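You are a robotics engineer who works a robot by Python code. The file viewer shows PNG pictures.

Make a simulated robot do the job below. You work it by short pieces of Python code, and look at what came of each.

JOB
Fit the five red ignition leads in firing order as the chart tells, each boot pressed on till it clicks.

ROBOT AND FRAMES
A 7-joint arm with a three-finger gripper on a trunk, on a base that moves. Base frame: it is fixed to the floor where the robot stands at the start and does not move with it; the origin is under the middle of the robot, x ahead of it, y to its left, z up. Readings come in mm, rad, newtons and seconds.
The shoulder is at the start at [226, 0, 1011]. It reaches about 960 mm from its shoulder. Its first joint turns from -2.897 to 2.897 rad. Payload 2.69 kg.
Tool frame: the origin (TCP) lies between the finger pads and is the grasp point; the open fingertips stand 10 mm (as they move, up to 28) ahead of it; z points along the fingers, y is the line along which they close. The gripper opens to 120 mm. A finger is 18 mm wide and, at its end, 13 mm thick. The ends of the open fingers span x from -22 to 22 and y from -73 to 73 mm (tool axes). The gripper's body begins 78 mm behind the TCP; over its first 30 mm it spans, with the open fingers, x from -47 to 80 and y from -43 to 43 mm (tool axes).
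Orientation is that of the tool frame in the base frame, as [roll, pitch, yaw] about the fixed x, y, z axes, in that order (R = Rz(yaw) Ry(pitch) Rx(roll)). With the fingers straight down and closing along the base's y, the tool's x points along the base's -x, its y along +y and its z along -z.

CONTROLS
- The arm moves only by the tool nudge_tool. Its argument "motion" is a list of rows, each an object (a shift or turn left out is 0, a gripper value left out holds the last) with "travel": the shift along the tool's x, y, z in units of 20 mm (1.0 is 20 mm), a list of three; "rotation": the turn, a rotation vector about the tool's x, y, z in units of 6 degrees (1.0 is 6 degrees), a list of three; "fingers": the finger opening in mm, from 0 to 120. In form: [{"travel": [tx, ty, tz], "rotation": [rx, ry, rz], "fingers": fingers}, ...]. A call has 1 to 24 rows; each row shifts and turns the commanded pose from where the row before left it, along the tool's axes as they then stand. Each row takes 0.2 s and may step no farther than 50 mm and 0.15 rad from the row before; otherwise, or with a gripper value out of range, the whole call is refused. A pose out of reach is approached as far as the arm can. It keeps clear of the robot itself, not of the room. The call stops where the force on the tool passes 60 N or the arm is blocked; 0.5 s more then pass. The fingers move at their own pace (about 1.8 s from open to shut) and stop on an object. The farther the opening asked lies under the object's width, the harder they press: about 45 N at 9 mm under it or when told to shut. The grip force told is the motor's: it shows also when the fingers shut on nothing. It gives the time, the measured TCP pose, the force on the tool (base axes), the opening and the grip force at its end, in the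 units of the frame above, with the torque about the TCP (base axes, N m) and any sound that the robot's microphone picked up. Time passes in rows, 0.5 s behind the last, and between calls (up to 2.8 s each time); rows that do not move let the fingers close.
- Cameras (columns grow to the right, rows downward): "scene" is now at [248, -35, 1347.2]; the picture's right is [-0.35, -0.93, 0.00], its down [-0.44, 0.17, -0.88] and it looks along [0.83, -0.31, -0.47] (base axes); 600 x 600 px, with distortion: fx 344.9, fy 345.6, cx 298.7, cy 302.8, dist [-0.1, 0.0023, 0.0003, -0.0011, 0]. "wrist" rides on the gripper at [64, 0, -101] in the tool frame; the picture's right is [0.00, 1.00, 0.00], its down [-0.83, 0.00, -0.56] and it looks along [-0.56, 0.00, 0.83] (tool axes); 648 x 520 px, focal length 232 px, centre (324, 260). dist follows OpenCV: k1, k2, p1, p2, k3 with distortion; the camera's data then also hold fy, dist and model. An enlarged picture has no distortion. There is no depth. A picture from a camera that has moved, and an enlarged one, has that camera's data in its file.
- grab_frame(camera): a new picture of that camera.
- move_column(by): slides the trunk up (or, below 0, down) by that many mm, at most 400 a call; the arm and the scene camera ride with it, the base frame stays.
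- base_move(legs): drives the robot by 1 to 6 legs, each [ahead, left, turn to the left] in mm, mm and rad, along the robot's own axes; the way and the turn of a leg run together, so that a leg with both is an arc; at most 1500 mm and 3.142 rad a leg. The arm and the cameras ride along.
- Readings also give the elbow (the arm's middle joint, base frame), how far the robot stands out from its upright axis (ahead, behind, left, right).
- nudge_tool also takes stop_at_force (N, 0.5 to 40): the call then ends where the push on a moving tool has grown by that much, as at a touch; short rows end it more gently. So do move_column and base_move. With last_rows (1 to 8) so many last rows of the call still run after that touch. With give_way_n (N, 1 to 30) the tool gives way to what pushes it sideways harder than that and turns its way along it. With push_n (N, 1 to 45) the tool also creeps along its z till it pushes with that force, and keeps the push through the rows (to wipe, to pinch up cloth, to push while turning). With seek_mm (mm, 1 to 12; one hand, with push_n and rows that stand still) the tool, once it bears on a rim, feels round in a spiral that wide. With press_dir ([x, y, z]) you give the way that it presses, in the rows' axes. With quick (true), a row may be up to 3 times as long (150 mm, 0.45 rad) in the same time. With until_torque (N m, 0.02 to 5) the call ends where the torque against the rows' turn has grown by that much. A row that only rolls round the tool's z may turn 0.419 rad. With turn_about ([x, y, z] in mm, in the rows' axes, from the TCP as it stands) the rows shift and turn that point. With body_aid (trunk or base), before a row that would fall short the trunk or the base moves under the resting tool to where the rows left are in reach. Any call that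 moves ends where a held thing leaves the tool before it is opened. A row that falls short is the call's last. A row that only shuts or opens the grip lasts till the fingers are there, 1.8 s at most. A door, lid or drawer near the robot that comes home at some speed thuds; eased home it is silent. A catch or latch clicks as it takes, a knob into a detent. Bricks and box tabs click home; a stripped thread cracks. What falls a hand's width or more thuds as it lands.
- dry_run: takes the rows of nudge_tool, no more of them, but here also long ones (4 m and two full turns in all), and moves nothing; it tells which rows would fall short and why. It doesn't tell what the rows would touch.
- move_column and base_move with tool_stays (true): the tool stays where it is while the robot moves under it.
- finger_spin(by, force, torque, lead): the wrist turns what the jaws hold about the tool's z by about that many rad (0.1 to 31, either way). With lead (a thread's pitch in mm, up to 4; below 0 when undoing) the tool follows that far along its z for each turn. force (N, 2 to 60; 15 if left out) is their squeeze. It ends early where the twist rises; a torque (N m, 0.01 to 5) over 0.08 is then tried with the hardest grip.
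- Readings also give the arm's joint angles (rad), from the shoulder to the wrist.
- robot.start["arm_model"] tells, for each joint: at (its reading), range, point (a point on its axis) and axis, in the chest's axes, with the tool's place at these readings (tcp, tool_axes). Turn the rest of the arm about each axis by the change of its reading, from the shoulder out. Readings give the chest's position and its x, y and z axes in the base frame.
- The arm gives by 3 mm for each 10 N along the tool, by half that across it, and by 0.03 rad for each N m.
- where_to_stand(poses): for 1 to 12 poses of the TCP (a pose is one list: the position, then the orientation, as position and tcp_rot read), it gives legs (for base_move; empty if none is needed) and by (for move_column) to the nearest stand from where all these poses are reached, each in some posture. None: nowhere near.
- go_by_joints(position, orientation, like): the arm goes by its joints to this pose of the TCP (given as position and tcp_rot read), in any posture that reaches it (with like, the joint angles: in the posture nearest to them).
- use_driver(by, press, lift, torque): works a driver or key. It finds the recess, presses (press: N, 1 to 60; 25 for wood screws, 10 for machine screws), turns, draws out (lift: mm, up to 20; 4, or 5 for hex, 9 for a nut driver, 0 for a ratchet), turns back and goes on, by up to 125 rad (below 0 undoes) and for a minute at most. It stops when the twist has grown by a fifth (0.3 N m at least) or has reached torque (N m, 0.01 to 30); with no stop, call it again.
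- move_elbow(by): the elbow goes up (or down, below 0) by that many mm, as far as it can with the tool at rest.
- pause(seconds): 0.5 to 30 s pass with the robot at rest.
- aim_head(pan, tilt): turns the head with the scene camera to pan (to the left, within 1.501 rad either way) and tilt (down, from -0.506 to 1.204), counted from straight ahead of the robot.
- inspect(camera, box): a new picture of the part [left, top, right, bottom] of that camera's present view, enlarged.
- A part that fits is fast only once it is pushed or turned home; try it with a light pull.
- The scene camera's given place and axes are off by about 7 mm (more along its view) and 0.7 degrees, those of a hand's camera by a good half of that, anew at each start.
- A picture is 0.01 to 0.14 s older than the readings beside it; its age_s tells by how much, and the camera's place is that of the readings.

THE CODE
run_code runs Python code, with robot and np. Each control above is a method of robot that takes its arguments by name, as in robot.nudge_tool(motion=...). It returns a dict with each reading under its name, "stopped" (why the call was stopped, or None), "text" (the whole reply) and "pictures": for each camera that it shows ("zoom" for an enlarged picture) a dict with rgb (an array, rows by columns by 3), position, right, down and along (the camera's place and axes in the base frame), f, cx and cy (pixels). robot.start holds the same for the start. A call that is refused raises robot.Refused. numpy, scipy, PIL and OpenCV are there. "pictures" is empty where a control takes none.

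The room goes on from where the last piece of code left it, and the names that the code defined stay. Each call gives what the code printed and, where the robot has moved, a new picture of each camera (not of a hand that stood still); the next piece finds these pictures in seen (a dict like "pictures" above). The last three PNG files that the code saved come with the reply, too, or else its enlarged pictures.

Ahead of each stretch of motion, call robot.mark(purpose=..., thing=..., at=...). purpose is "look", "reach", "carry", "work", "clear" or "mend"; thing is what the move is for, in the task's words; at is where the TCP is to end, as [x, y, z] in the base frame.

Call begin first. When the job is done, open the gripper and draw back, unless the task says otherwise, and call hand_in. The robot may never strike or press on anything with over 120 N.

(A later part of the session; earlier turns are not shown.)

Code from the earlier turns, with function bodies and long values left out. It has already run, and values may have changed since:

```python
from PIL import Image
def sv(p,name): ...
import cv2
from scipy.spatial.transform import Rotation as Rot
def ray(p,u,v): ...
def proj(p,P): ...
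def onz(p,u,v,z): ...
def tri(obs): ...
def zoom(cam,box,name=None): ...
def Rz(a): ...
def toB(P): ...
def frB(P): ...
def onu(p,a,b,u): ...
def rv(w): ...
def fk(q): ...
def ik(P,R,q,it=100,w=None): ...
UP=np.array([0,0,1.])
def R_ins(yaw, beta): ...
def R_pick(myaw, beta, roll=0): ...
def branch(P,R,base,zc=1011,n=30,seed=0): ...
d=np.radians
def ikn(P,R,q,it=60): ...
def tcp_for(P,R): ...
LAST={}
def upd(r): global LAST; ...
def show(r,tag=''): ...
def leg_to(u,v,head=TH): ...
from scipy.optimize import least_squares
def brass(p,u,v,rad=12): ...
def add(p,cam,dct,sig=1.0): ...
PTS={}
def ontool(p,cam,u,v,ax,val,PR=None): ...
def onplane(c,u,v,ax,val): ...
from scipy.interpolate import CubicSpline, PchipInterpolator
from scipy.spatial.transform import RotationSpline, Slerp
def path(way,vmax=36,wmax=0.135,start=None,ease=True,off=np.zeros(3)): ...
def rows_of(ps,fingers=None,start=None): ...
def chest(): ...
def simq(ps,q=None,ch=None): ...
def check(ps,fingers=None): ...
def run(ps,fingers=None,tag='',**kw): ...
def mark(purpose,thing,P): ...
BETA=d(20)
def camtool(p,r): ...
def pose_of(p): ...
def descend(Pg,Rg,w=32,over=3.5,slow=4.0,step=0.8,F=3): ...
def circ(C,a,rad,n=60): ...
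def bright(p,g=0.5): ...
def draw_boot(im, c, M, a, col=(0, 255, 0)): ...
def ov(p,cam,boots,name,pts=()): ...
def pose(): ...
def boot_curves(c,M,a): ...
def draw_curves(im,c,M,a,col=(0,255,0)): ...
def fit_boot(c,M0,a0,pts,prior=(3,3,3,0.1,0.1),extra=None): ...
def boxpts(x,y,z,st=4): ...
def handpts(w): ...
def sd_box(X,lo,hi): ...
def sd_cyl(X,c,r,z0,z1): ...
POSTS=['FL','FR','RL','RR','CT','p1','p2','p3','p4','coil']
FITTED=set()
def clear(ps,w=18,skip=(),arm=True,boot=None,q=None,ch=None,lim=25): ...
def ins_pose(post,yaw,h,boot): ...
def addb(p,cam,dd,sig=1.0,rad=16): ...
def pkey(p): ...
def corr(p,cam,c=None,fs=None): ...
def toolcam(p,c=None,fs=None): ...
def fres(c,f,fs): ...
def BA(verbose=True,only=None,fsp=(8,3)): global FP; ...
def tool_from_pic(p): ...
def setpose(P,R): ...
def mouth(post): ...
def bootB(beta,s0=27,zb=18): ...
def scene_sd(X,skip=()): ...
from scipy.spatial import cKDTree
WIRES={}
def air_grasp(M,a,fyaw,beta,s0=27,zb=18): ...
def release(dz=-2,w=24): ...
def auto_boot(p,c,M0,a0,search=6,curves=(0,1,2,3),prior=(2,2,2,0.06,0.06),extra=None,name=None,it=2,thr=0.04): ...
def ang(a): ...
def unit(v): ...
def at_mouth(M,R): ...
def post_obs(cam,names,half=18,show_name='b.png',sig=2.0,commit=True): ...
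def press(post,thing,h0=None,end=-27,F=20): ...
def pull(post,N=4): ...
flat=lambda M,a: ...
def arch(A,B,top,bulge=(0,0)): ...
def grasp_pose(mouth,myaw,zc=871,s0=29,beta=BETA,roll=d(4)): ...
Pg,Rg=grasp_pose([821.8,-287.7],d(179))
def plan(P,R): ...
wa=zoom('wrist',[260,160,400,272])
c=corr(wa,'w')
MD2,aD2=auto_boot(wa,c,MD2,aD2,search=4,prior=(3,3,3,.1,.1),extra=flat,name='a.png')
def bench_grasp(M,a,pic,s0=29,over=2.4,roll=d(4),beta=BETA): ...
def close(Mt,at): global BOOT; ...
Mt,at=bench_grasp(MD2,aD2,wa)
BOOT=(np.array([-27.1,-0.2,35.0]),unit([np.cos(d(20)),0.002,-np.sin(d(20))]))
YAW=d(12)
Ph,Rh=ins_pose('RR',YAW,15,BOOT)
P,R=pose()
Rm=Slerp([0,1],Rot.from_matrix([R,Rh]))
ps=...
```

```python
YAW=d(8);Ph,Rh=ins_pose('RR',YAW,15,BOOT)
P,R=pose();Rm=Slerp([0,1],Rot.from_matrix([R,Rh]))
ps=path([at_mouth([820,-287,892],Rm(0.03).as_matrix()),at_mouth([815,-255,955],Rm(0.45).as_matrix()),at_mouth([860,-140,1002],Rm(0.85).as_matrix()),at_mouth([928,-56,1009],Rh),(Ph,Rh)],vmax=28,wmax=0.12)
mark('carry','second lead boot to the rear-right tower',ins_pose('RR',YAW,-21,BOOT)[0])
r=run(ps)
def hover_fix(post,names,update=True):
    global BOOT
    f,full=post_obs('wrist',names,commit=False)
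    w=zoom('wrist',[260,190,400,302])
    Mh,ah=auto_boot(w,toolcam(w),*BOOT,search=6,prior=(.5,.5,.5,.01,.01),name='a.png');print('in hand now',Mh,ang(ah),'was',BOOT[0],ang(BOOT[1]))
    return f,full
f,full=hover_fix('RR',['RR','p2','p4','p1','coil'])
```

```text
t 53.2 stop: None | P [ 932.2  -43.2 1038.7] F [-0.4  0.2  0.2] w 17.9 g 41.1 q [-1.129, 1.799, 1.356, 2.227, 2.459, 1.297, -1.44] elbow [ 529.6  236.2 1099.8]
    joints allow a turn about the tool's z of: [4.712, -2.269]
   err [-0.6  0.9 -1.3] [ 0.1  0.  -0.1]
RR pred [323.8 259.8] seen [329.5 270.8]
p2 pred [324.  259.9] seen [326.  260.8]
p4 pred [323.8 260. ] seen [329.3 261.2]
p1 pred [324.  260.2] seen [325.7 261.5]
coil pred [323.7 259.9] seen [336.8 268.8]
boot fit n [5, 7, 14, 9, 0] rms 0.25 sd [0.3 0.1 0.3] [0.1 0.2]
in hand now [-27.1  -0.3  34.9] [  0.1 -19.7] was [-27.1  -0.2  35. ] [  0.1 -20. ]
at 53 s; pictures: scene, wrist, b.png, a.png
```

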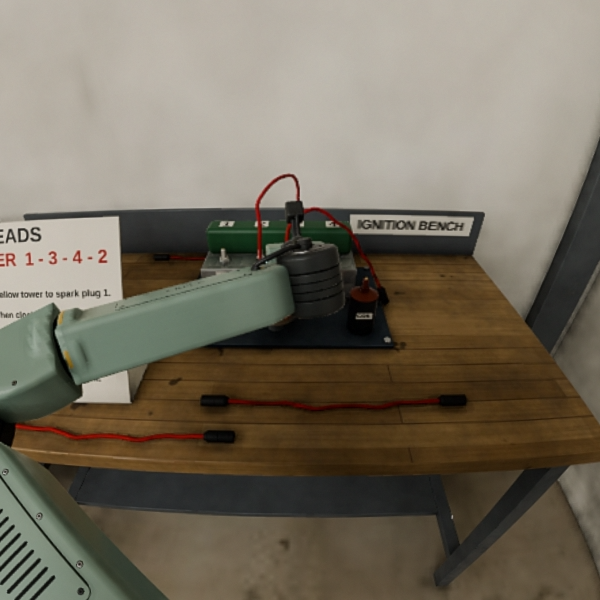

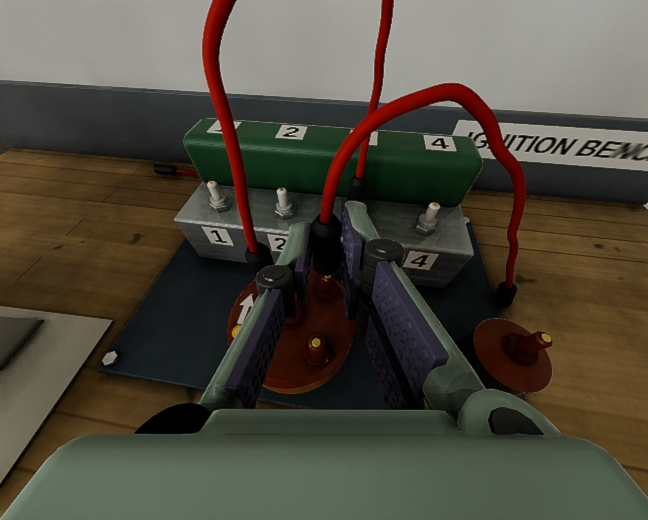

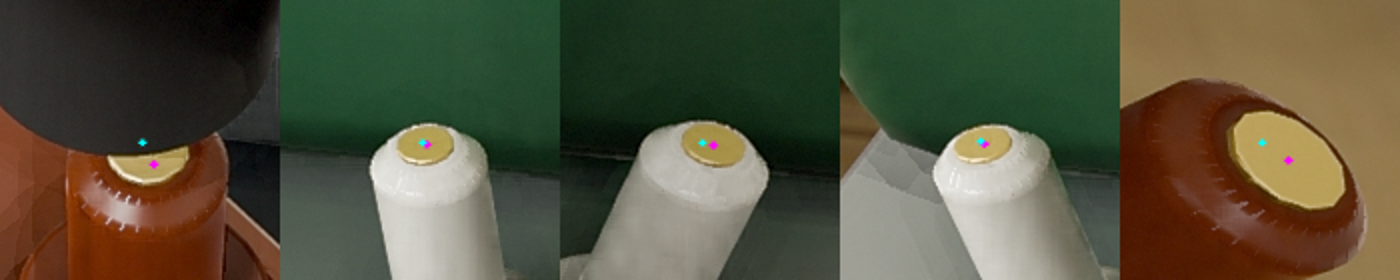

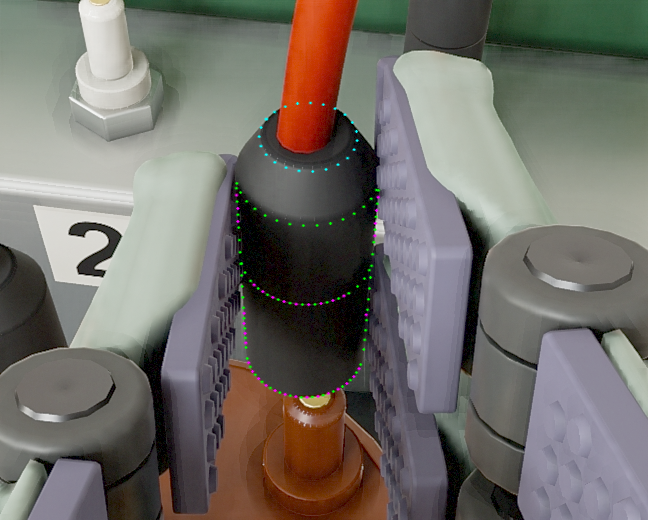

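```python
f,full=post_obs('wrist',['p1','p2','p4','coil','FR'])
BA(only=POSTS)
Pt,Rt=tool_from_pic(full);off=Pt+Rt@BOOT[0]-PTS['RR'];print(Pt,pose()[0],'mouth-post',off,np.degrees(np.arcsin((Rt@BOOT[1])[:2])))
if np.linalg.norm(Pt-pose()[0])<2.5:
    setpose(Pt,Rt)
    r=press('RR','press the boot on the rear-right tower')
    if 'snap' in r['text']: r=pull('RR')
    w=zoom('wrist',[260,190,400,302]);Image.fromarray(bright(w,0.6)).save('a.png')
```

```text
p1 pred [324.  260.2] seen [325.7 261.6]
p2 pred [324.  259.9] seen [326.  260.8]
p4 pred [323.8 260. ] seen [329.3 261.2]
coil not found [323.7 259.9]
FR pred [323.8 260.1] seen [327.1 265. ]
cal {'s': array([-3.7, -1.5, 19.5, -5.4, -0.6, -1.7]), 'w': array([-1. , -3.9,  0.6, -1.5, -3.9,  1.8])} [ 7.5 26.   0.4  9. ] {'s': np.float64(5.7458404580057785), 'w': np.float64(1.054842326168055)} [1.4 1.5 3.5 2.2 2.1 1.7 0.3 0.5 0.6 2.  1.6 1.5 0.6 0.7 0.2 0.1 5.3 2.5] cost 29.563419876149084
last pe [array([-0.7,  0. ,  0.1, -0.1, -0.8, -0.3]), array([-0.1,  0.3,  0. , -0.4, -0.3, -0.4]), array([-0.2, -0.2,  0.3,  0.2, -0.6,  0. ])]
FL [906.1  10.7 987.6] [0.5 0.4 0.6]
FR [905.3 -40.1 987.6] [0.5 0.4 0.6]
RL [956.9   9.9 987.5] [0.6 0.4 0.6]
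RR [956.1 -40.8 987.6] [0.6 0.4 0.6]
CT [931.1 -15.1 987.5] [0.5 0.4 0.6]
p1 [1062.3  102.7  980.4] [0.8 0.6 0.7]
p2 [1061.3   23.   980.4] [0.8 0.5 0.7]
p3 [1060.3  -56.8  980.4] [0.8 0.4 0.7]
p4 [1059.2 -136.5  980.4] [0.8 0.5 0.7]
coil [ 929.2 -185.1  987.2] [0.8 0.5 0.7]
rms 0.48218690837397843 [('CT', 'w', array([-2.6, -0. ]))]
[ 932.1  -42.8 1039. ] [ 932.2  -43.2 1038.7] mouth-post [-0.7  1.6 14. ] [ 0.  -0.1]
 t 57.2 stop: None | P [ 932.6  -44.8 1007.1] F [-0.4  3.3 12.5] w 17.9 g 41.4 q [-1.115, 1.745, 1.436, 2.253, 2.58, 1.309, -1.485] elbow [ 537.1  236.8 1075.3]
    joints allow a turn about the tool's z of: [4.712, -2.094]
   err [-0.1 -0.5  8.6] [ 0.3 -1.   0. ]
(array([  0.5,  -0.3, -17.5]), array([-1. , -0.3])) [0.06, -0.3, 0.03]
at 57 s; pictures: scene, wrist, b.png, a.png
```

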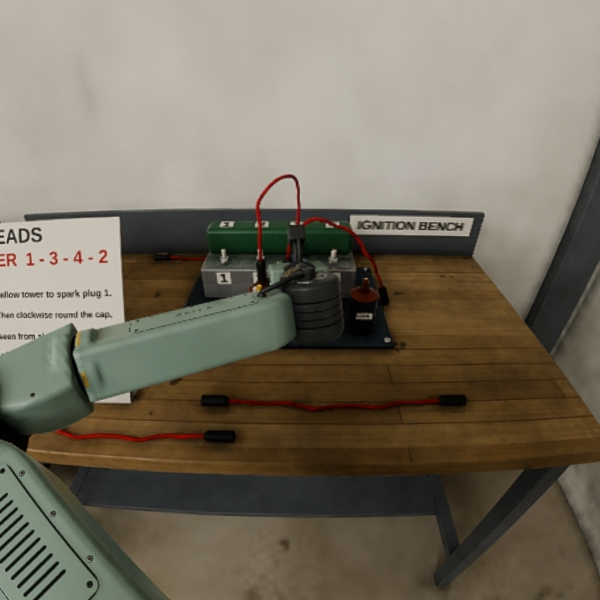

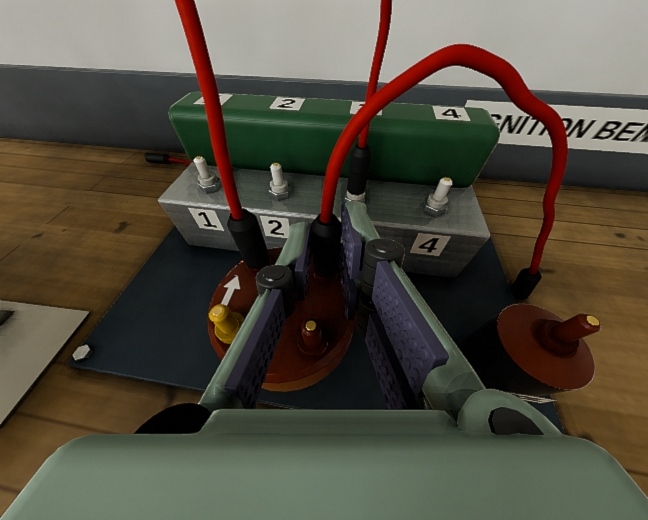

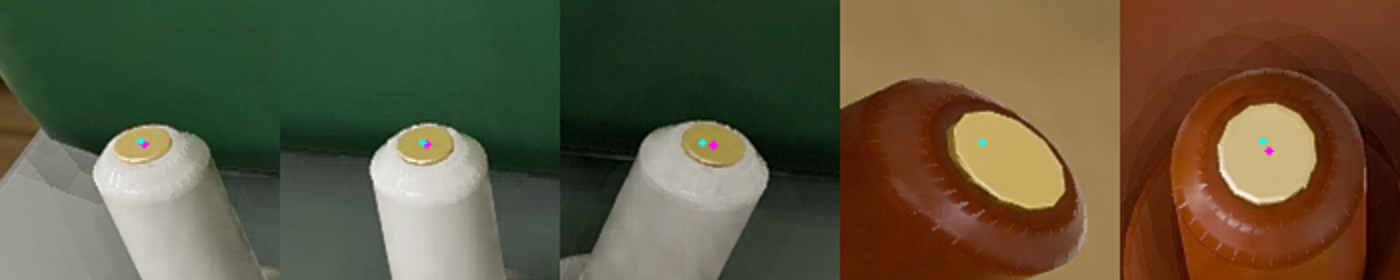

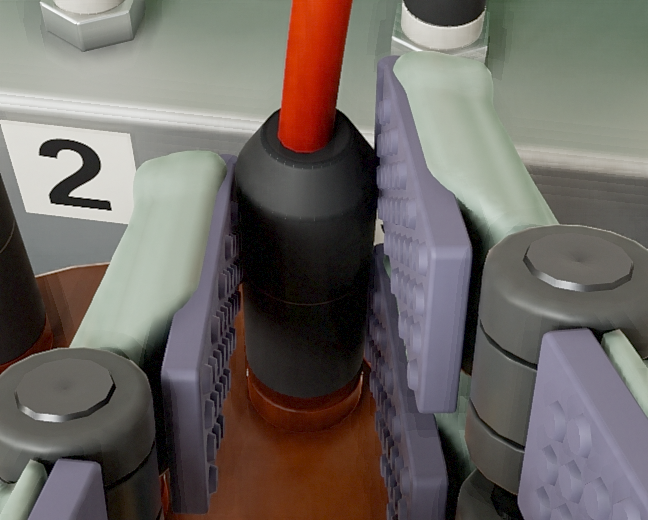

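```python
P,R=pose()
r=run([(P+[0,0.4,-z],R) for z in (1.5,3,4.5)],stop_at_force=15);print(mouth('RR'),r['ft_torque'])
w=zoom('wrist',[260,190,400,302]);Image.fromarray(bright(w,0.6)).save('a.png')
```

```text
t 58.2 stop: None | P [ 932.5  -44.4 1002.4] F [ 1.4  2.3 13.7] w 17.9 g 41.4 q [-1.117, 1.742, 1.45, 2.258, 2.595, 1.306, -1.496] elbow [ 537.9  238.8 1077.3]
    joints allow a turn about the tool's z of: [4.887, -2.094] / heard: snap
   err [-0.1  0.  -0.1] [-0.1 -0.1  0. ]
(array([  0.5,   0.1, -22.1]), array([-1.1, -0.3])) [-0.02, -0.26, 0.0]
at 58 s; pictures: scene, wrist, a.png
```

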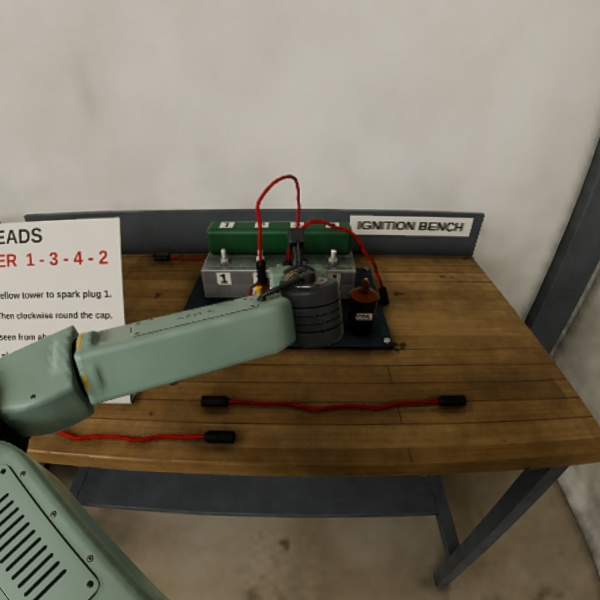

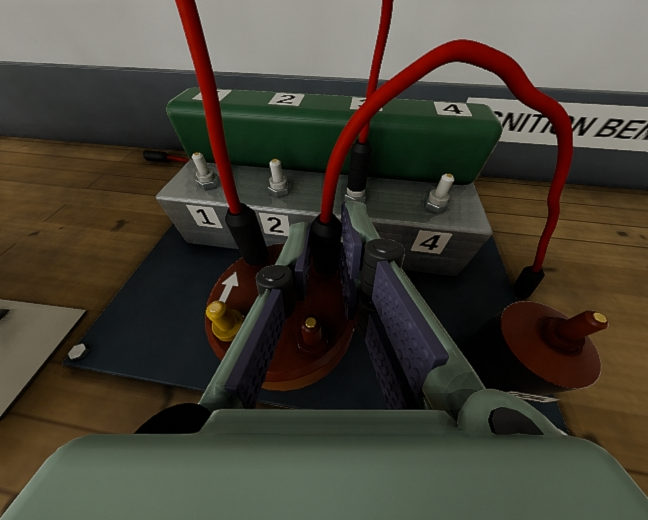

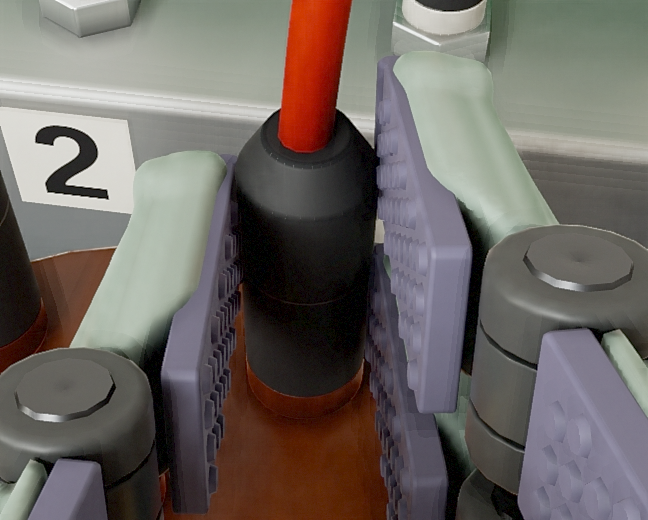

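```python
def pull(post,cmd_end=-31,extra=3.2):
    P,R=pose();F=toB(LAST['contact_force']);dz=(-21.3-cmd_end)+extra
    lat=np.clip(F[:2]*0.12,-0.5,0.5)
    ps=[(P+[lat[0],lat[1],z],R) for z in (dz*0.35,dz*0.7,dz*0.9,dz,dz,dz)]
    r=run(ps);print(mouth(post));return r
r=pull('RR',-30.7)
wb=zoom('wrist',[470,230,590,326]);Image.fromarray(bright(wb,0.6)).save('a.png');sb=zoom('scene',[335,245,435,345]);Image.fromarray(bright(sb,0.6)).save('b.png')
```

```text
t 59.5 stop: None | P [ 933.8  -44.7 1003.1] F [-2.9  2.  -9.3] w 17.9 g 41.3 q [-1.114, 1.756, 1.429, 2.244, 2.536, 1.306, -1.471] elbow [ 536.6  236.2 1082.6]
    mean force: [-2.38, 3.18, -8.86] / joints allow a turn about the tool's z of: [4.712, -2.094]
   err [  1.1  -0.6 -12. ] [-0.1  1.9 -0.1]
(array([  0.5,  -0.3, -22.3]), array([ 0.9, -0.2]))
at 60 s; pictures: scene, wrist, a.png, b.png
```

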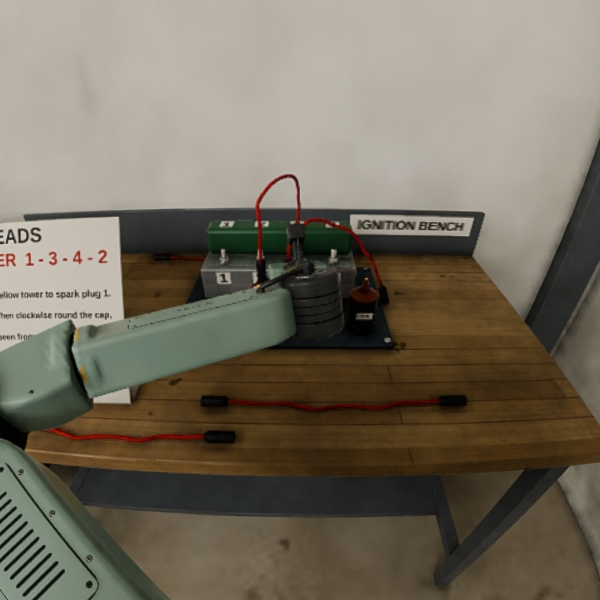

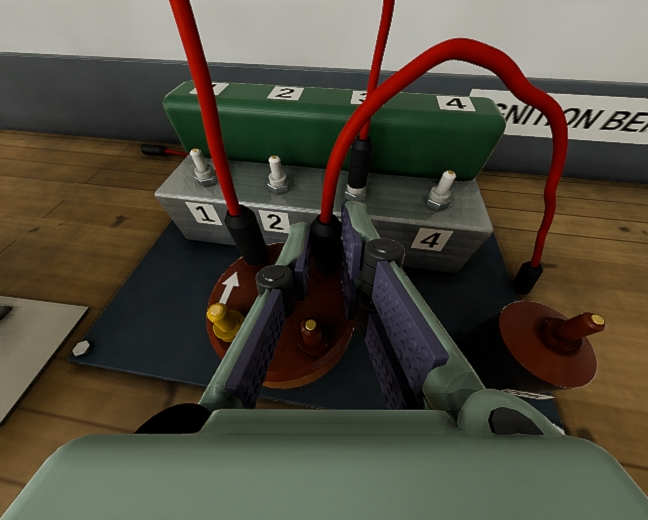

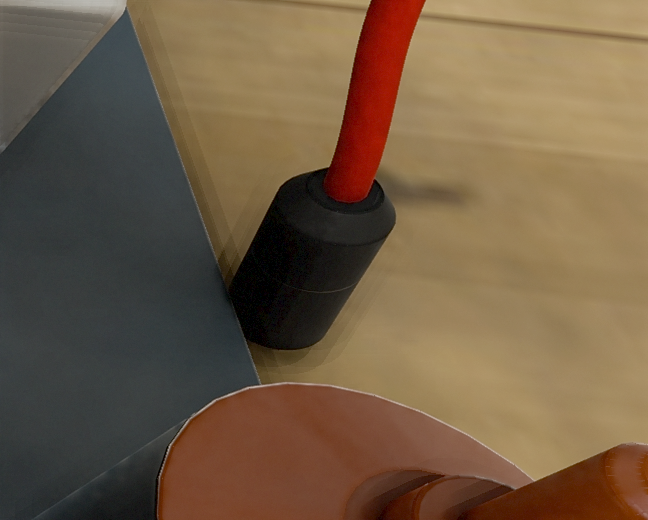

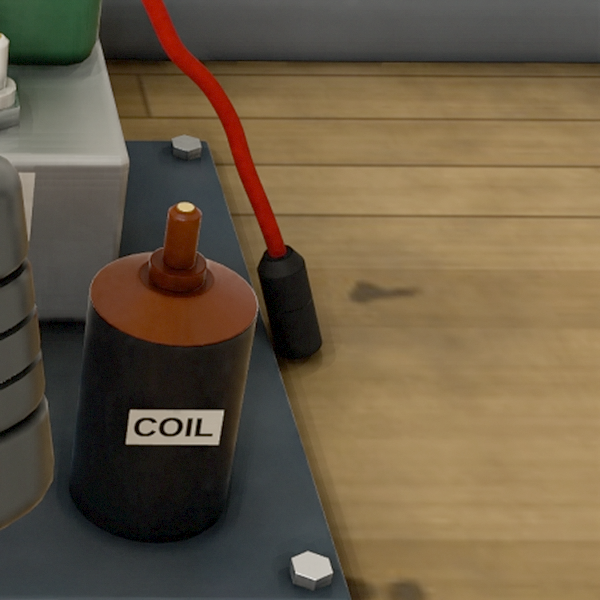

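```python
FITTED.add('RR')
def pull(post):
    P,R=pose();F=toB(LAST['contact_force']);dz=max(F[2],0)*0.55+2.6
    lat=np.clip(F[:2]*0.12,-0.5,0.5)
    ps=[(P+[lat[0],lat[1],z],R) for z in (dz*0.35,dz*0.7,dz*0.9,dz,dz,dz)]
    r=run(ps);print(mouth(post));return r
cw,cs=corr(wb,'w'),corr(sb,'s')
E,e1=tri([(cw,349,187),(cs,279,253)]);Mm,e2=tri([(cw,279,314),(cs,298,343)]);print(E,e1,Mm,e2,np.linalg.norm(E-Mm),unit(E-Mm)*100)
M2,a2=auto_boot(wb,cw,Mm,unit(E-Mm),search=8,prior=(1.5,1.5,1.5,.05,.05),name='a.png');print(M2,a2*100,M2+44*a2)
# trace the wire from both views
def red_pts(p,box=None):
    im=np.asarray(p['rgb']).astype(float);m=(im[...,0]>60)&(im[...,1]<0.22*im[...,0])&(im[...,2]<0.22*im[...,0]);ys,xs=np.nonzero(m);return np.c_[xs,ys].astype(float)
def fit_wire(A,B,guess,views,aA=UP,aB=UP,L=356,name=None):
    """spline through free knots, fitted to red pixels in the given corrected views"""
    trees=[cKDTree(red_pts(v)) for v in views];n=len(guess);tt=np.linspace(0,1,n+2);t=np.linspace(0,1,70)
    def curve(x): return CubicSpline(tt,np.vstack([A,x.reshape(-1,3),B]),bc_type=((1,aA*L),(1,-aB*L)))(t)
    def res(x):
        C=curve(x);r=[]
        for v,tr in zip(views,trees):
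            dep=(C-v['position'])@v['along'];uv=proj(v,C);Hh,Ww=np.asarray(v['rgb']).shape[:2]
            ins=(dep>20)&(uv[:,0]>0)&(uv[:,0]<Ww)&(uv[:,1]>0)&(uv[:,1]<Hh)
            r+=list(np.where(ins,np.minimum(tr.query(uv)[0]*dep/v['f'],40),2)/2)
        sl=np.linalg.norm(np.diff(C,axis=0),axis=1)
        return np.r_[r,(sl-L/69)/0.7,np.diff(C,2,axis=0).ravel()/1.2,(x-np.ravel(guess))/80]
    s=least_squares(res,np.ravel(guess).astype(float),loss='soft_l1',diff_step=1e-3,max_nfev=60);C=curve(s.x)
    if name:
        ims=[]
        for v in views:
            im=bright(v,0.8)
            for x in proj(v,C[(C-v['position'])@v['along']>20]): cv2.circle(im,tuple((np.clip(x,-2000,2000)*16).astype(int)),16,(0,255,0),-1,cv2.LINE_AA,4)
            ims.append(np.pad(im,((0,600-im.shape[0]),(0,0),(0,0))))
        Image.fromarray(np.hstack(ims)).save(name)
    return C
sw=zoom('scene',[220,150,420,350]);Wf=seen['wrist']
C=fit_wire(PTS['RR']+UP*23,M2+44*a2,[[960,-65,1062],[975,-135,1075],[995,-195,1040],[1005,-230,975]],[corr(Wf,'w'),corr(sw,'s')],aB=a2,name='b.png');print(C[::8].round())
WIRES['w2']=(C,5)
for be in(25,35):
    for y in(-10,10,25,40,60):
        g=air_grasp(M2,a2,d(y),d(be),s0=28,zb=18);print(be,y,g[1][:,2].round(2)*100,end=' ');clear([g,(g[0]-g[1][:,2]*45,g[1])],34,q=[-0.6,1.7,1.6,1.8,1.8,1.3,-1.6],lim=30,skip=['w2'])
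```

```text
[1026.6 -245.4  906. ] [0.2, 0.2] [1022.6 -257.4  867. ] [0.4, 0.4] 41.06101278995679 [ 9.7 29.2 95.1]
boot fit n [14, 13, 8, 1, 0] rms 0.38 sd [0.4 0.5 0.6] [0.5 0.4]
[1024.  -258.2  863.9] [11.  26.8 95.7] [1028.8 -246.5  906.1]
[[ 956.  -41. 1011.]
 [ 961.  -47. 1048.]
 [ 966.  -69. 1079.]
 [ 965. -107. 1095.]
 [ 973. -141. 1076.]
 [ 991. -166. 1031.]
 [1005. -187.  993.]
 [1017. -210.  963.]
 [1028. -236.  930.]]
25 -10 [ 84. -29. -46.] clear: [(-24.8, 'fing', 'coilb', 1), (-24.7, 'body', 'coilb', 0), (-7.3, 'fing', 'coil', 1), (-3.4, 'cam', 'coil', 0), (-2.8, 'body', 'coil', 0), (-0.7, 'fing', 'plate', 0), (3.5, 'cam', 'coilb', 0), (3.8, 'flange', 'coilb', 0), (7.3, 'flange', 'coil', 0)]
  ik ok True min margin [2.08, 0.46, 0.92, 0.54, 0.32, 1.06, 1.35] end [-0.78, 1.7, 1.61, 2.03, 2.51, 0.95, -1.65] elbow [ 627.  163. 1056.]
25 10 [ 84.   1. -54.] clear: [(-3.9, 'body', 'coilb', 0), (-0.0, 'fing', 'plate', 0), (2.2, 'fing', 'coilb', 1), (8.5, 'body', 'coil', 0), (9.0, 'fing', 'bench', 0), (18.9, 'fing', 'coil', 1), (21.1, 'cam', 'coilb', 0), (23.8, 'flange', 'coilb', 0)]
  ik ok True min margin [2.32, 0.31, 0.85, 0.65, 0.46, 0.71, 1.09] end [-0.55, 1.86, 1.66, 1.92, 2.36, 1.29, -1.91] elbow [ 663.   86. 1109.]
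25 25 [ 77.  23. -59.] clear: [(1.2, 'fing', 'plate', 0), (9.7, 'fing', 'bench', 0), (17.3, 'body', 'coilb', 0), (25.6, 'fing', 'coilb', 0), (29.9, 'fing', 'block', 0)]
  ik ok True min margin [2.51, 0.25, 0.8, 0.83, 0.62, 0.51, 1.0] end [-0.35, 1.91, 1.72, 1.73, 2.19, 1.5, -2.0] elbow [ 681.   20. 1125.]
25 40 [ 65.  43. -63.] clear: [(2.9, 'fing', 'plate', 0), (8.7, 'fing', 'bench', 0)]
  ik ok True min margin [2.7, 0.25, 0.75, 1.11, 0.76, 0.33, 0.96] end [-0.15, 1.91, 1.78, 1.46, 2.06, 1.67, -2.04] elbow [ 691.  -48. 1123.]
25 60 [ 40.  63. -66.] clear: [(5.8, 'fing', 'plate', 0), (7.0, 'fing', 'bench', 0)]
  ik ok True min margin [2.7, 0.32, 0.67, 0.85, 0.9, 0.15, 1.02] end [0.16, 1.84, 1.88, 0.89, 1.95, 1.85, -1.97] elbow [ 687. -154. 1096.]
35 -10 [ 74. -31. -60.] clear: [(-23.7, 'body', 'coilb', 0), (-12.1, 'fing', 'coilb', 1), (-8.2, 'fing', 'coil', 1), (-3.0, 'body', 'coil', 1), (-1.1, 'fing', 'plate', 0), (4.3, 'flange', 'coilb', 0), (7.9, 'fing', 'bench', 0), (10.0, 'cam', 'coil', 0), (14.8, 'flange', 'coil', 0)]
  ik ok True min margin [2.1, 0.43, 0.99, 0.65, 0.66, 1.07, 1.62] end [-0.77, 1.73, 1.53, 1.92, 2.16, 0.94, -1.38] elbow [ 629.  157. 1069.]
35 10 [ 74.  -4. -67.] clear: [(-3.3, 'body', 'coilb', 0), (-0.2, 'fing', 'plate', 0), (0.5, 'fing', 'coilb', 1), (7.8, 'body', 'coil', 0), (8.8, 'fing', 'bench', 0), (13.8, 'fing', 'coil', 1), (21.0, 'flange', 'coil', 0), (25.4, 'flange', 'coilb', 0)]
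  ik ok True min margin [2.3, 0.32, 0.93, 0.75, 0.7, 0.77, 1.3] end [-0.57, 1.85, 1.58, 1.82, 2.12, 1.24, -1.7] elbow [ 660.   93. 1108.]
35 25 [ 68.  15. -72.] clear: [(1.1, 'fing', 'plate', 0), (10.1, 'fing', 'bench', 0), (17.4, 'body', 'coilb', 0), (22.2, 'fing', 'coilb', 0)]
  ik ok True min margin [2.47, 0.26, 0.88, 0.91, 0.79, 0.57, 1.16] end [-0.39, 1.9, 1.63, 1.65, 2.02, 1.44, -1.85] elbow [ 678.   33. 1124.]
35 40 [ 56.  33. -76.] clear: [(2.9, 'fing', 'plate', 0), (10.3, 'fing', 'bench', 0)]
  ik ok True min margin [2.66, 0.26, 0.83, 1.17, 0.89, 0.39, 1.08] end [-0.2, 1.91, 1.69, 1.4, 1.93, 1.62, -1.93] elbow [ 690.  -31. 1124.]
35 60 [ 34.  52. -78.] clear: [(5.9, 'fing', 'plate', 0), (8.8, 'fing', 'bench', 0)]
  ik ok True min margin [2.76, 0.3, 0.75, 0.84, 1.0, 0.19, 1.07] end [0.1, 1.86, 1.8, 0.87, 1.84, 1.81, -1.92] elbow [ 690. -133. 1105.]
at 60 s; pictures: a.png, b.png
```

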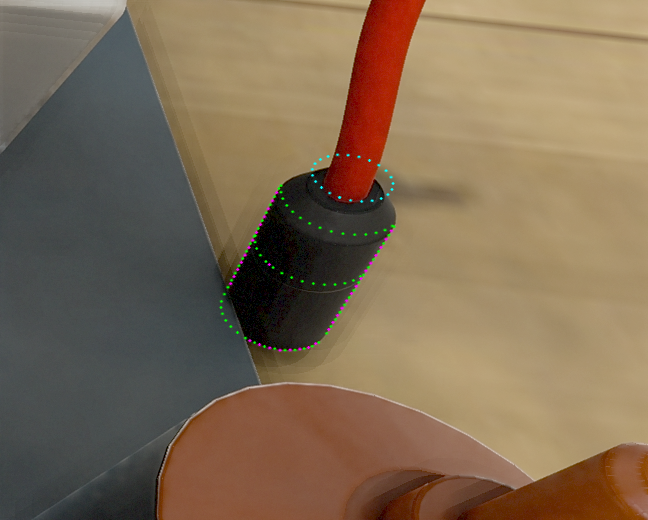

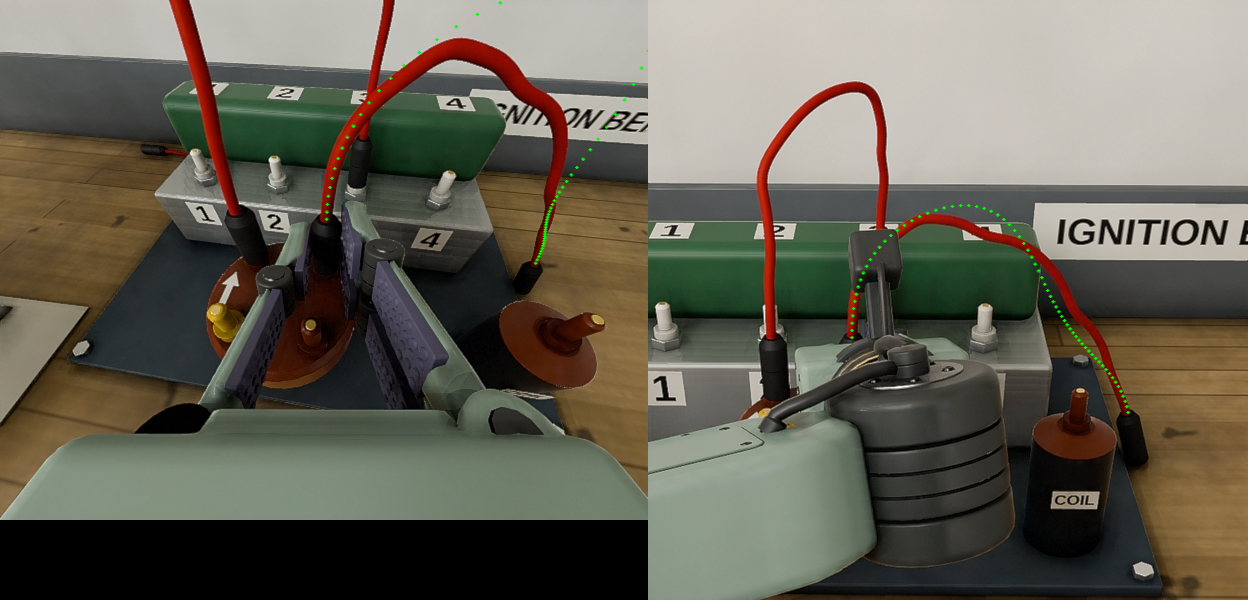

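```python
M2=np.array([1023.2,-257.7,864.8]);a2=unit([0.095,0.28,0.955])
WIRES['w2']=(CubicSpline(np.linspace(0,1,7),[PTS['RR']+UP*23,[962,-58,1055],[980,-105,1070],[1003,-170,1035],[1015,-205,990],[1022,-230,945],M2+44*a2])(np.linspace(0,1,80)),8)
print([proj(corr(Wf,'w'),x).round() for x in WIRES['w2'][0][::13]],[proj(corr(sw,'s'),x).round() for x in WIRES['w2'][0][::13]])
for y in(-15,0,15,30,45):
    print(y,end=' ');clear([ins_pose('p4',d(y),-21,bootB(d(32),30,20))],26,skip=['p4','w2'],q=[-0.6,1.8,1.6,1.7,2.2,1.3,-1.4],lim=30)
G2=air_grasp(M2,a2,d(42),d(32),s0=30,zb=20);pre=(G2[0]-G2[1][:,2]*48,G2[1]);print(G2[0],pre[0])
clear([G2],32,skip=['w2'],q=[-0.2,1.9,1.7,1.4,2,1.6,-1.9])
P,R=pose();Rm=Slerp([0,1],Rot.from_matrix([R,pre[1]]))
def plan(P,R): return path([(P-R[:,2]*32+UP*8,R),(np.array([865,-100,1045.]),Rm(0.15).as_matrix()),(np.array([870,-240,1035.]),Rm(0.55).as_matrix()),(np.array([945,-300,985.]),Rm(0.9).as_matrix()),pre],vmax=32,wmax=0.125)
ps=plan(P,R);check(ps);clear(ps[1:],26,lim=40);clear(ps[4:],32,lim=40)
```

```text
[array([326., 219.]), array([370., 134.]), array([502.,  76.]), array([579., 145.]), array([569., 202.]), array([552., 240.]), array([536., 262.])] [array([204., 337.]), array([230., 270.]), array([303., 234.]), array([397., 268.]), array([440., 319.]), array([465., 369.]), array([478., 410.])]
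-15 clear: [(19.7, 'body', 'RR', 0), (21.6, 'fing', 'cover', 0), (22.2, 'fing', 'block', 0)]
  ik ok True min margin [1.99, 0.35, 1.09, 0.81, 0.81, 1.15, 2.09] end [-0.87, 1.82, 1.48, 1.75, 2.05, 0.85, -0.91] elbow [ 601.  180. 1100.]
0 clear: [(21.3, 'fing', 'cover', 0), (22.2, 'fing', 'block', 0), (28.6, 'body', 'coil', 0)]
  ik ok True min margin [2.1, 0.31, 1.06, 0.81, 0.65, 0.9, 1.76] end [-0.77, 1.85, 1.51, 1.76, 2.22, 1.11, -1.24] elbow [ 623.  150. 1111.]
15 clear: [(14.9, 'fing', 'cover', 0), (22.2, 'fing', 'block', 0), (26.3, 'body', 'coil', 0)]
  ik ok True min margin [2.24, 0.28, 1.01, 0.88, 0.6, 0.65, 1.54] end [-0.62, 1.89, 1.56, 1.69, 2.26, 1.35, -1.46] elbow [ 647.  107. 1122.]
30 clear: [(10.2, 'fing', 'cover', 0), (22.2, 'fing', 'block', 0), (25.7, 'body', 'coil', 0)]
  ik ok True min margin [2.4, 0.26, 0.95, 1.03, 0.61, 0.43, 1.39] end [-0.46, 1.9, 1.62, 1.54, 2.25, 1.57, -1.61] elbow [ 670.   55. 1125.]
45 clear: [(7.4, 'fing', 'cover', 0), (22.2, 'fing', 'block', 0)]
  ik ok True min margin [2.58, 0.27, 0.89, 1.25, 0.63, 0.25, 1.29] end [-0.28, 1.89, 1.68, 1.31, 2.23, 1.75, -1.71] elbow [ 687.   -2. 1120.]
[1014.4 -256.8  907.9] [ 986.6 -274.8  942.6]
clear: [(6.9, 'fing', 'plate', 0), (14.0, 'fing', 'bench', 0)]
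  ik ok True min margin [2.67, 0.32, 0.83, 1.21, 0.84, 0.41, 1.04] end [-0.19, 1.85, 1.74, 1.36, 2.02, 1.6, -1.96] elbow [ 696.  -33. 1103.]
15 rows; model ok True end q [-0.18  1.78  1.54  1.41  2.13  1.78 -1.92] elbow [ 701.  -35. 1084.] wrist [ 850. -363. 1113.]
every row is in reach
clear: [(18.8, 'fing', 'w2', 13), (23.1, 'fing', 'FR', 0), (28.7, 'fing', 'CT', 0), (32.1, 'fing', 'RR', 0), (37.6, 'fing', 'cap', 0), (38.6, 'fing', 'FL', 0)]
  ik ok True min margin [1.72, 0.23, 1.02, 0.21, 0.43, 0.08, 1.04] end [-0.18, 1.78, 1.54, 1.41, 2.13, 1.78, -1.92] elbow [ 701.  -35. 1084.]
clear: [(20.8, 'fing', 'w2', 10)]
  ik ok True min margin [2.02, 0.26, 1.05, 0.29, 0.61, 0.05, 1.06] end [-0.18, 1.75, 1.51, 1.41, 2.16, 1.8, -1.91] elbow [ 703.  -35. 1077.]
at 60 s; pictures: scene, wrist
```

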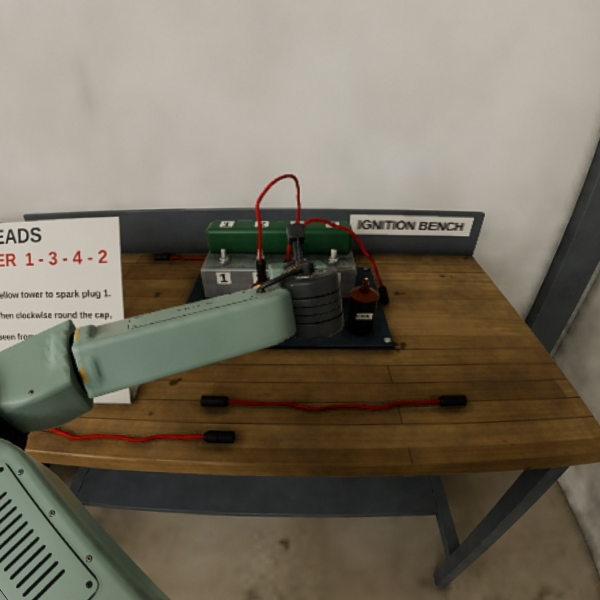

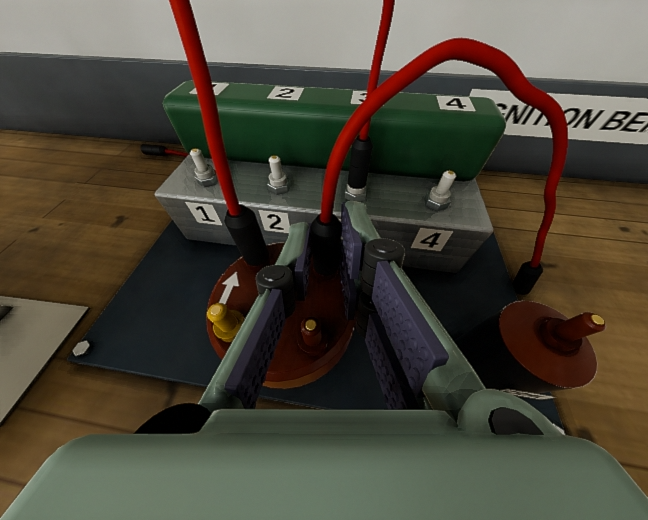

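```python
P,R=pose();mark('clear','second lead boot on the rear-right tower',P-R[:,2]*32)
release(-4,25)
P,R=pose();ps=plan(P,R)
mark('reach','second lead, free boot',G2[0])
r=run(ps,[25,25,25,25]+[32]*(len(ps)-4))
wa=zoom('wrist',[260,160,400,272]);c=corr(wa,'w')
Mb,ab=auto_boot(wa,c,M2,a2,search=12,curves=(0,1,2),prior=(2,2,2,.05,.05))
Mb,ab=auto_boot(wa,c,Mb,ab,search=4,prior=(2,2,2,.05,.05),name='a.png');print(Mb,ab*100)
```

```text
release t 60.2 stop: None | P [ 933.4  -46.5 1003.5] F [ 0.3 -0.4 -0.7] w 25.1 g 0.1 q [-1.114, 1.745, 1.435, 2.25, 2.56, 1.307, -1.485] elbow [ 534.5  237.4 1078.4]
    joints allow a turn about the tool's z of: [4.712, -2.094]
 t 63.9 stop: None | P [ 986.8 -272.9  945.6] F [-0.5 -0.2 -0.4] w 31.5 g 0.1 q [-0.187, 1.782, 1.545, 1.412, 2.124, 1.782, -1.922] elbow [ 701.3  -33.1 1087.1]
    joints allow a turn about the tool's z of: [4.887, -1.222]
   err [0.2 1.9 3. ] [ 0.2  0.  -0.1]
boot fit n [4, 8, 10, 0, 0] rms 1.84 sd [0.4 0.2 1.4] [1.5 1. ]
boot fit n [4, 6, 10, 5, 0] rms 1.48 sd [0.3 0.1 1. ] [0.2 0.5]
[1023.2 -258.2  862.3] [19.2 28.8 93.8]
at 64 s; pictures: scene, wrist, a.png
```

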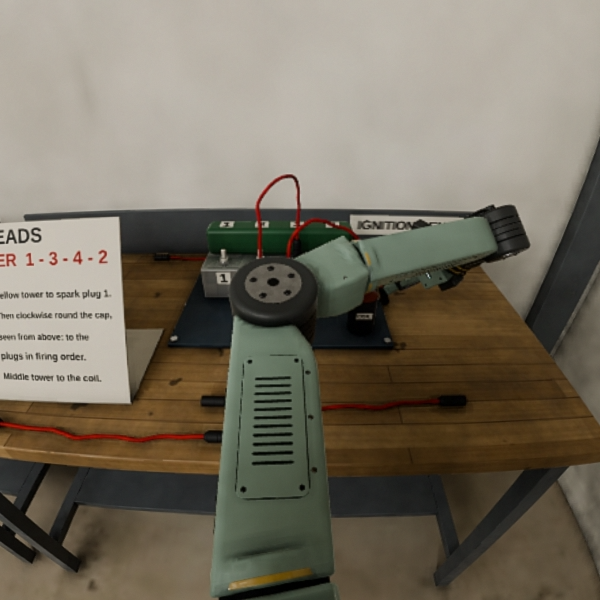

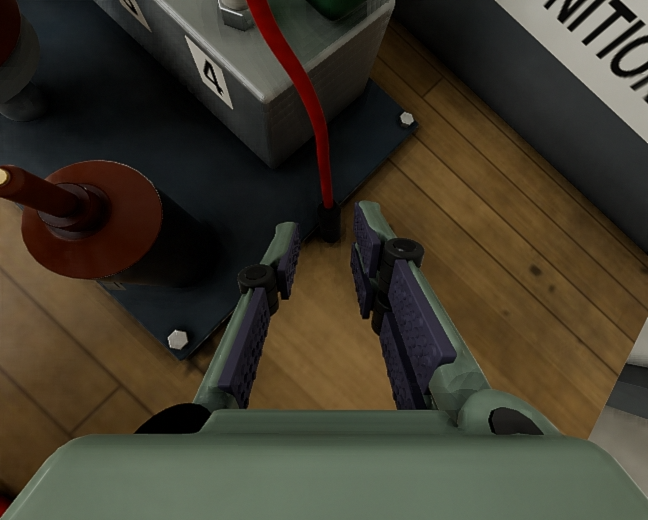

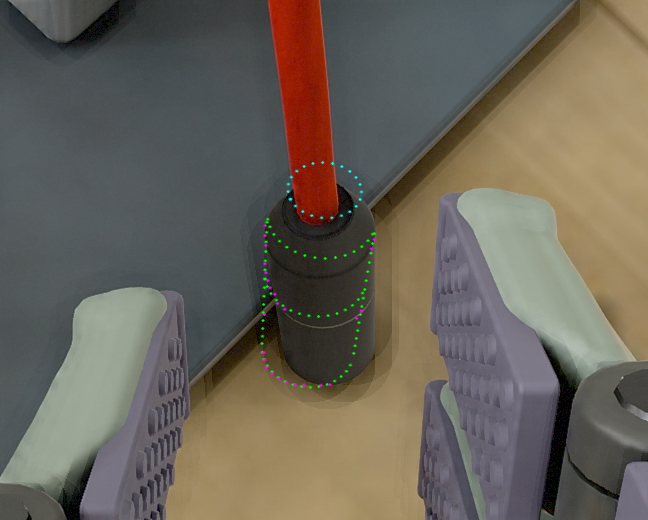

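```python
Mb,ab,e,sd=fit_boot(c,M2,a2,[(0,266,245),(0,284,350),(0,376,245),(0,374,345),(2,330,386),(2,297,372),(2,362,372),(3,325,328),(4,322,277)],prior=(4,4,1.5,.15,.15));print(Mb,ab*100,e)
Mb,ab=auto_boot(wa,c,Mb,ab,search=4,prior=(2,2,1,.05,.05),name='a.png');print(Mb,ab*100)
sb=zoom('scene',[335,245,435,345]);im=bright(sb,0.6);draw_curves(im,corr(sb,'s'),Mb,ab);Image.fromarray(im).save('b.png')
G2=air_grasp(Mb,ab,d(46),d(32),s0=30,zb=20);clear([G2],30,skip=['w2'])
```

```text
[1026.3 -260.8  864.1] [ 2.9 30.5 95.2] [-0.3  0.7  0.2 -1.4  1.  -1.7 -0.2  1.5 -0.9]
boot fit n [10, 9, 13, 12, 0] rms 0.21 sd [0.2 0.1 0.7] [0.3 0.2]
[1026.3 -260.6  863.8] [ 2.6 30.4 95.2]
clear: [(4.6, 'fing', 'plate', 0), (13.4, 'fing', 'bench', 0)]
  ik ok True min margin [2.69, 0.44, 0.96, 1.22, 0.66, 0.29, 1.01] end [-0.17, 1.72, 1.6, 1.34, 2.2, 1.72, -1.99] elbow [ 704.  -37. 1064.]
at 64 s; pictures: a.png, b.png
```

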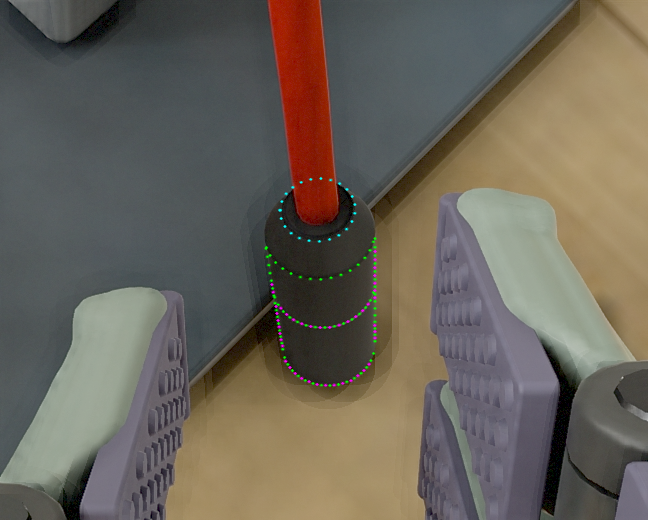

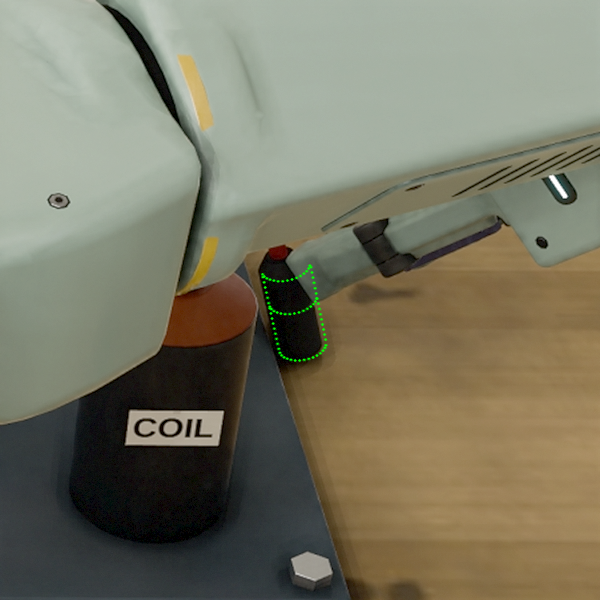

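```python
def air_in(G,M,a,pic,w=30,F=None):
    setpose(*tool_from_pic(pic))
    r=run(path([G],vmax=13),w,**({'stop_at_force':F} if F else {}))
    w_=zoom('wrist',[260,170,400,282]);P,R=pose()
    Mt,at=auto_boot(w_,toolcam(w_),(M-P)@R,a@R,search=14,curves=(0,1,2),prior=(2,2,2,.04,.04))
    Mt,at=auto_boot(w_,toolcam(w_),Mt,at,search=4,prior=(2,2,2,.04,.04),name='a.png');print('in tool',Mt,ang(at),'expected',(M-P)@R,ang(a@R),'z at x=0',(Mt-at*Mt[0]/at[0])[2].round(1))
    return Mt,at
Mt,at=air_in(G2,Mb,ab,wa)
if abs(Mt[1])<3.5 and np.linalg.norm(LAST['contact_force'])<4: close(Mt,at)
```

```text
t 65.4 stop: None | P [1016.4 -258.9  901.5] F [ 1.   0.4 -0.6] w 30.0 g 0.0 q [-0.175, 1.716, 1.607, 1.342, 2.206, 1.712, -1.995] elbow [ 704.1  -38.5 1062.6]
    joints allow a turn about the tool's z of: [5.061, -1.396]
   err [ 1.   0.6 -4.9] [ 0.1 -0.1 -0.1]
boot fit n [7, 12, 3, 0, 0] rms 0.37 sd [0.5 0.1 0.7] [0.3 1. ]
boot fit n [6, 13, 2, 12, 0] rms 0.34 sd [0.4 0.1 0.4] [0.2 0.3]
in tool [-23.7  -0.4  30.4] [ -0.6 -28.2] expected [-22.9   0.7  31.5] [ -0.  -31.9] z at x=0 17.7
 t 66.4 stop: None | P [1016.3 -259.   901.9] F [ 1.   0.5 -0.2] w 18.0 g 40.3 q [-0.175, 1.717, 1.607, 1.342, 2.206, 1.712, -1.995] elbow [ 704.1  -38.5 1062.6]
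    mean force: [-0.16, -0.08, -0.09] / joints allow a turn about the tool's z of: [5.061, -1.396]
boot fit n [7, 8, 3, 12, 0] rms 0.43 sd [0.3 0.1 0.4] [0.2 0.3]
BOOT [-23.5   0.1  30.3] [ -0.8 -28.6]
at 66 s; pictures: scene, wrist, a.png, b.png
```

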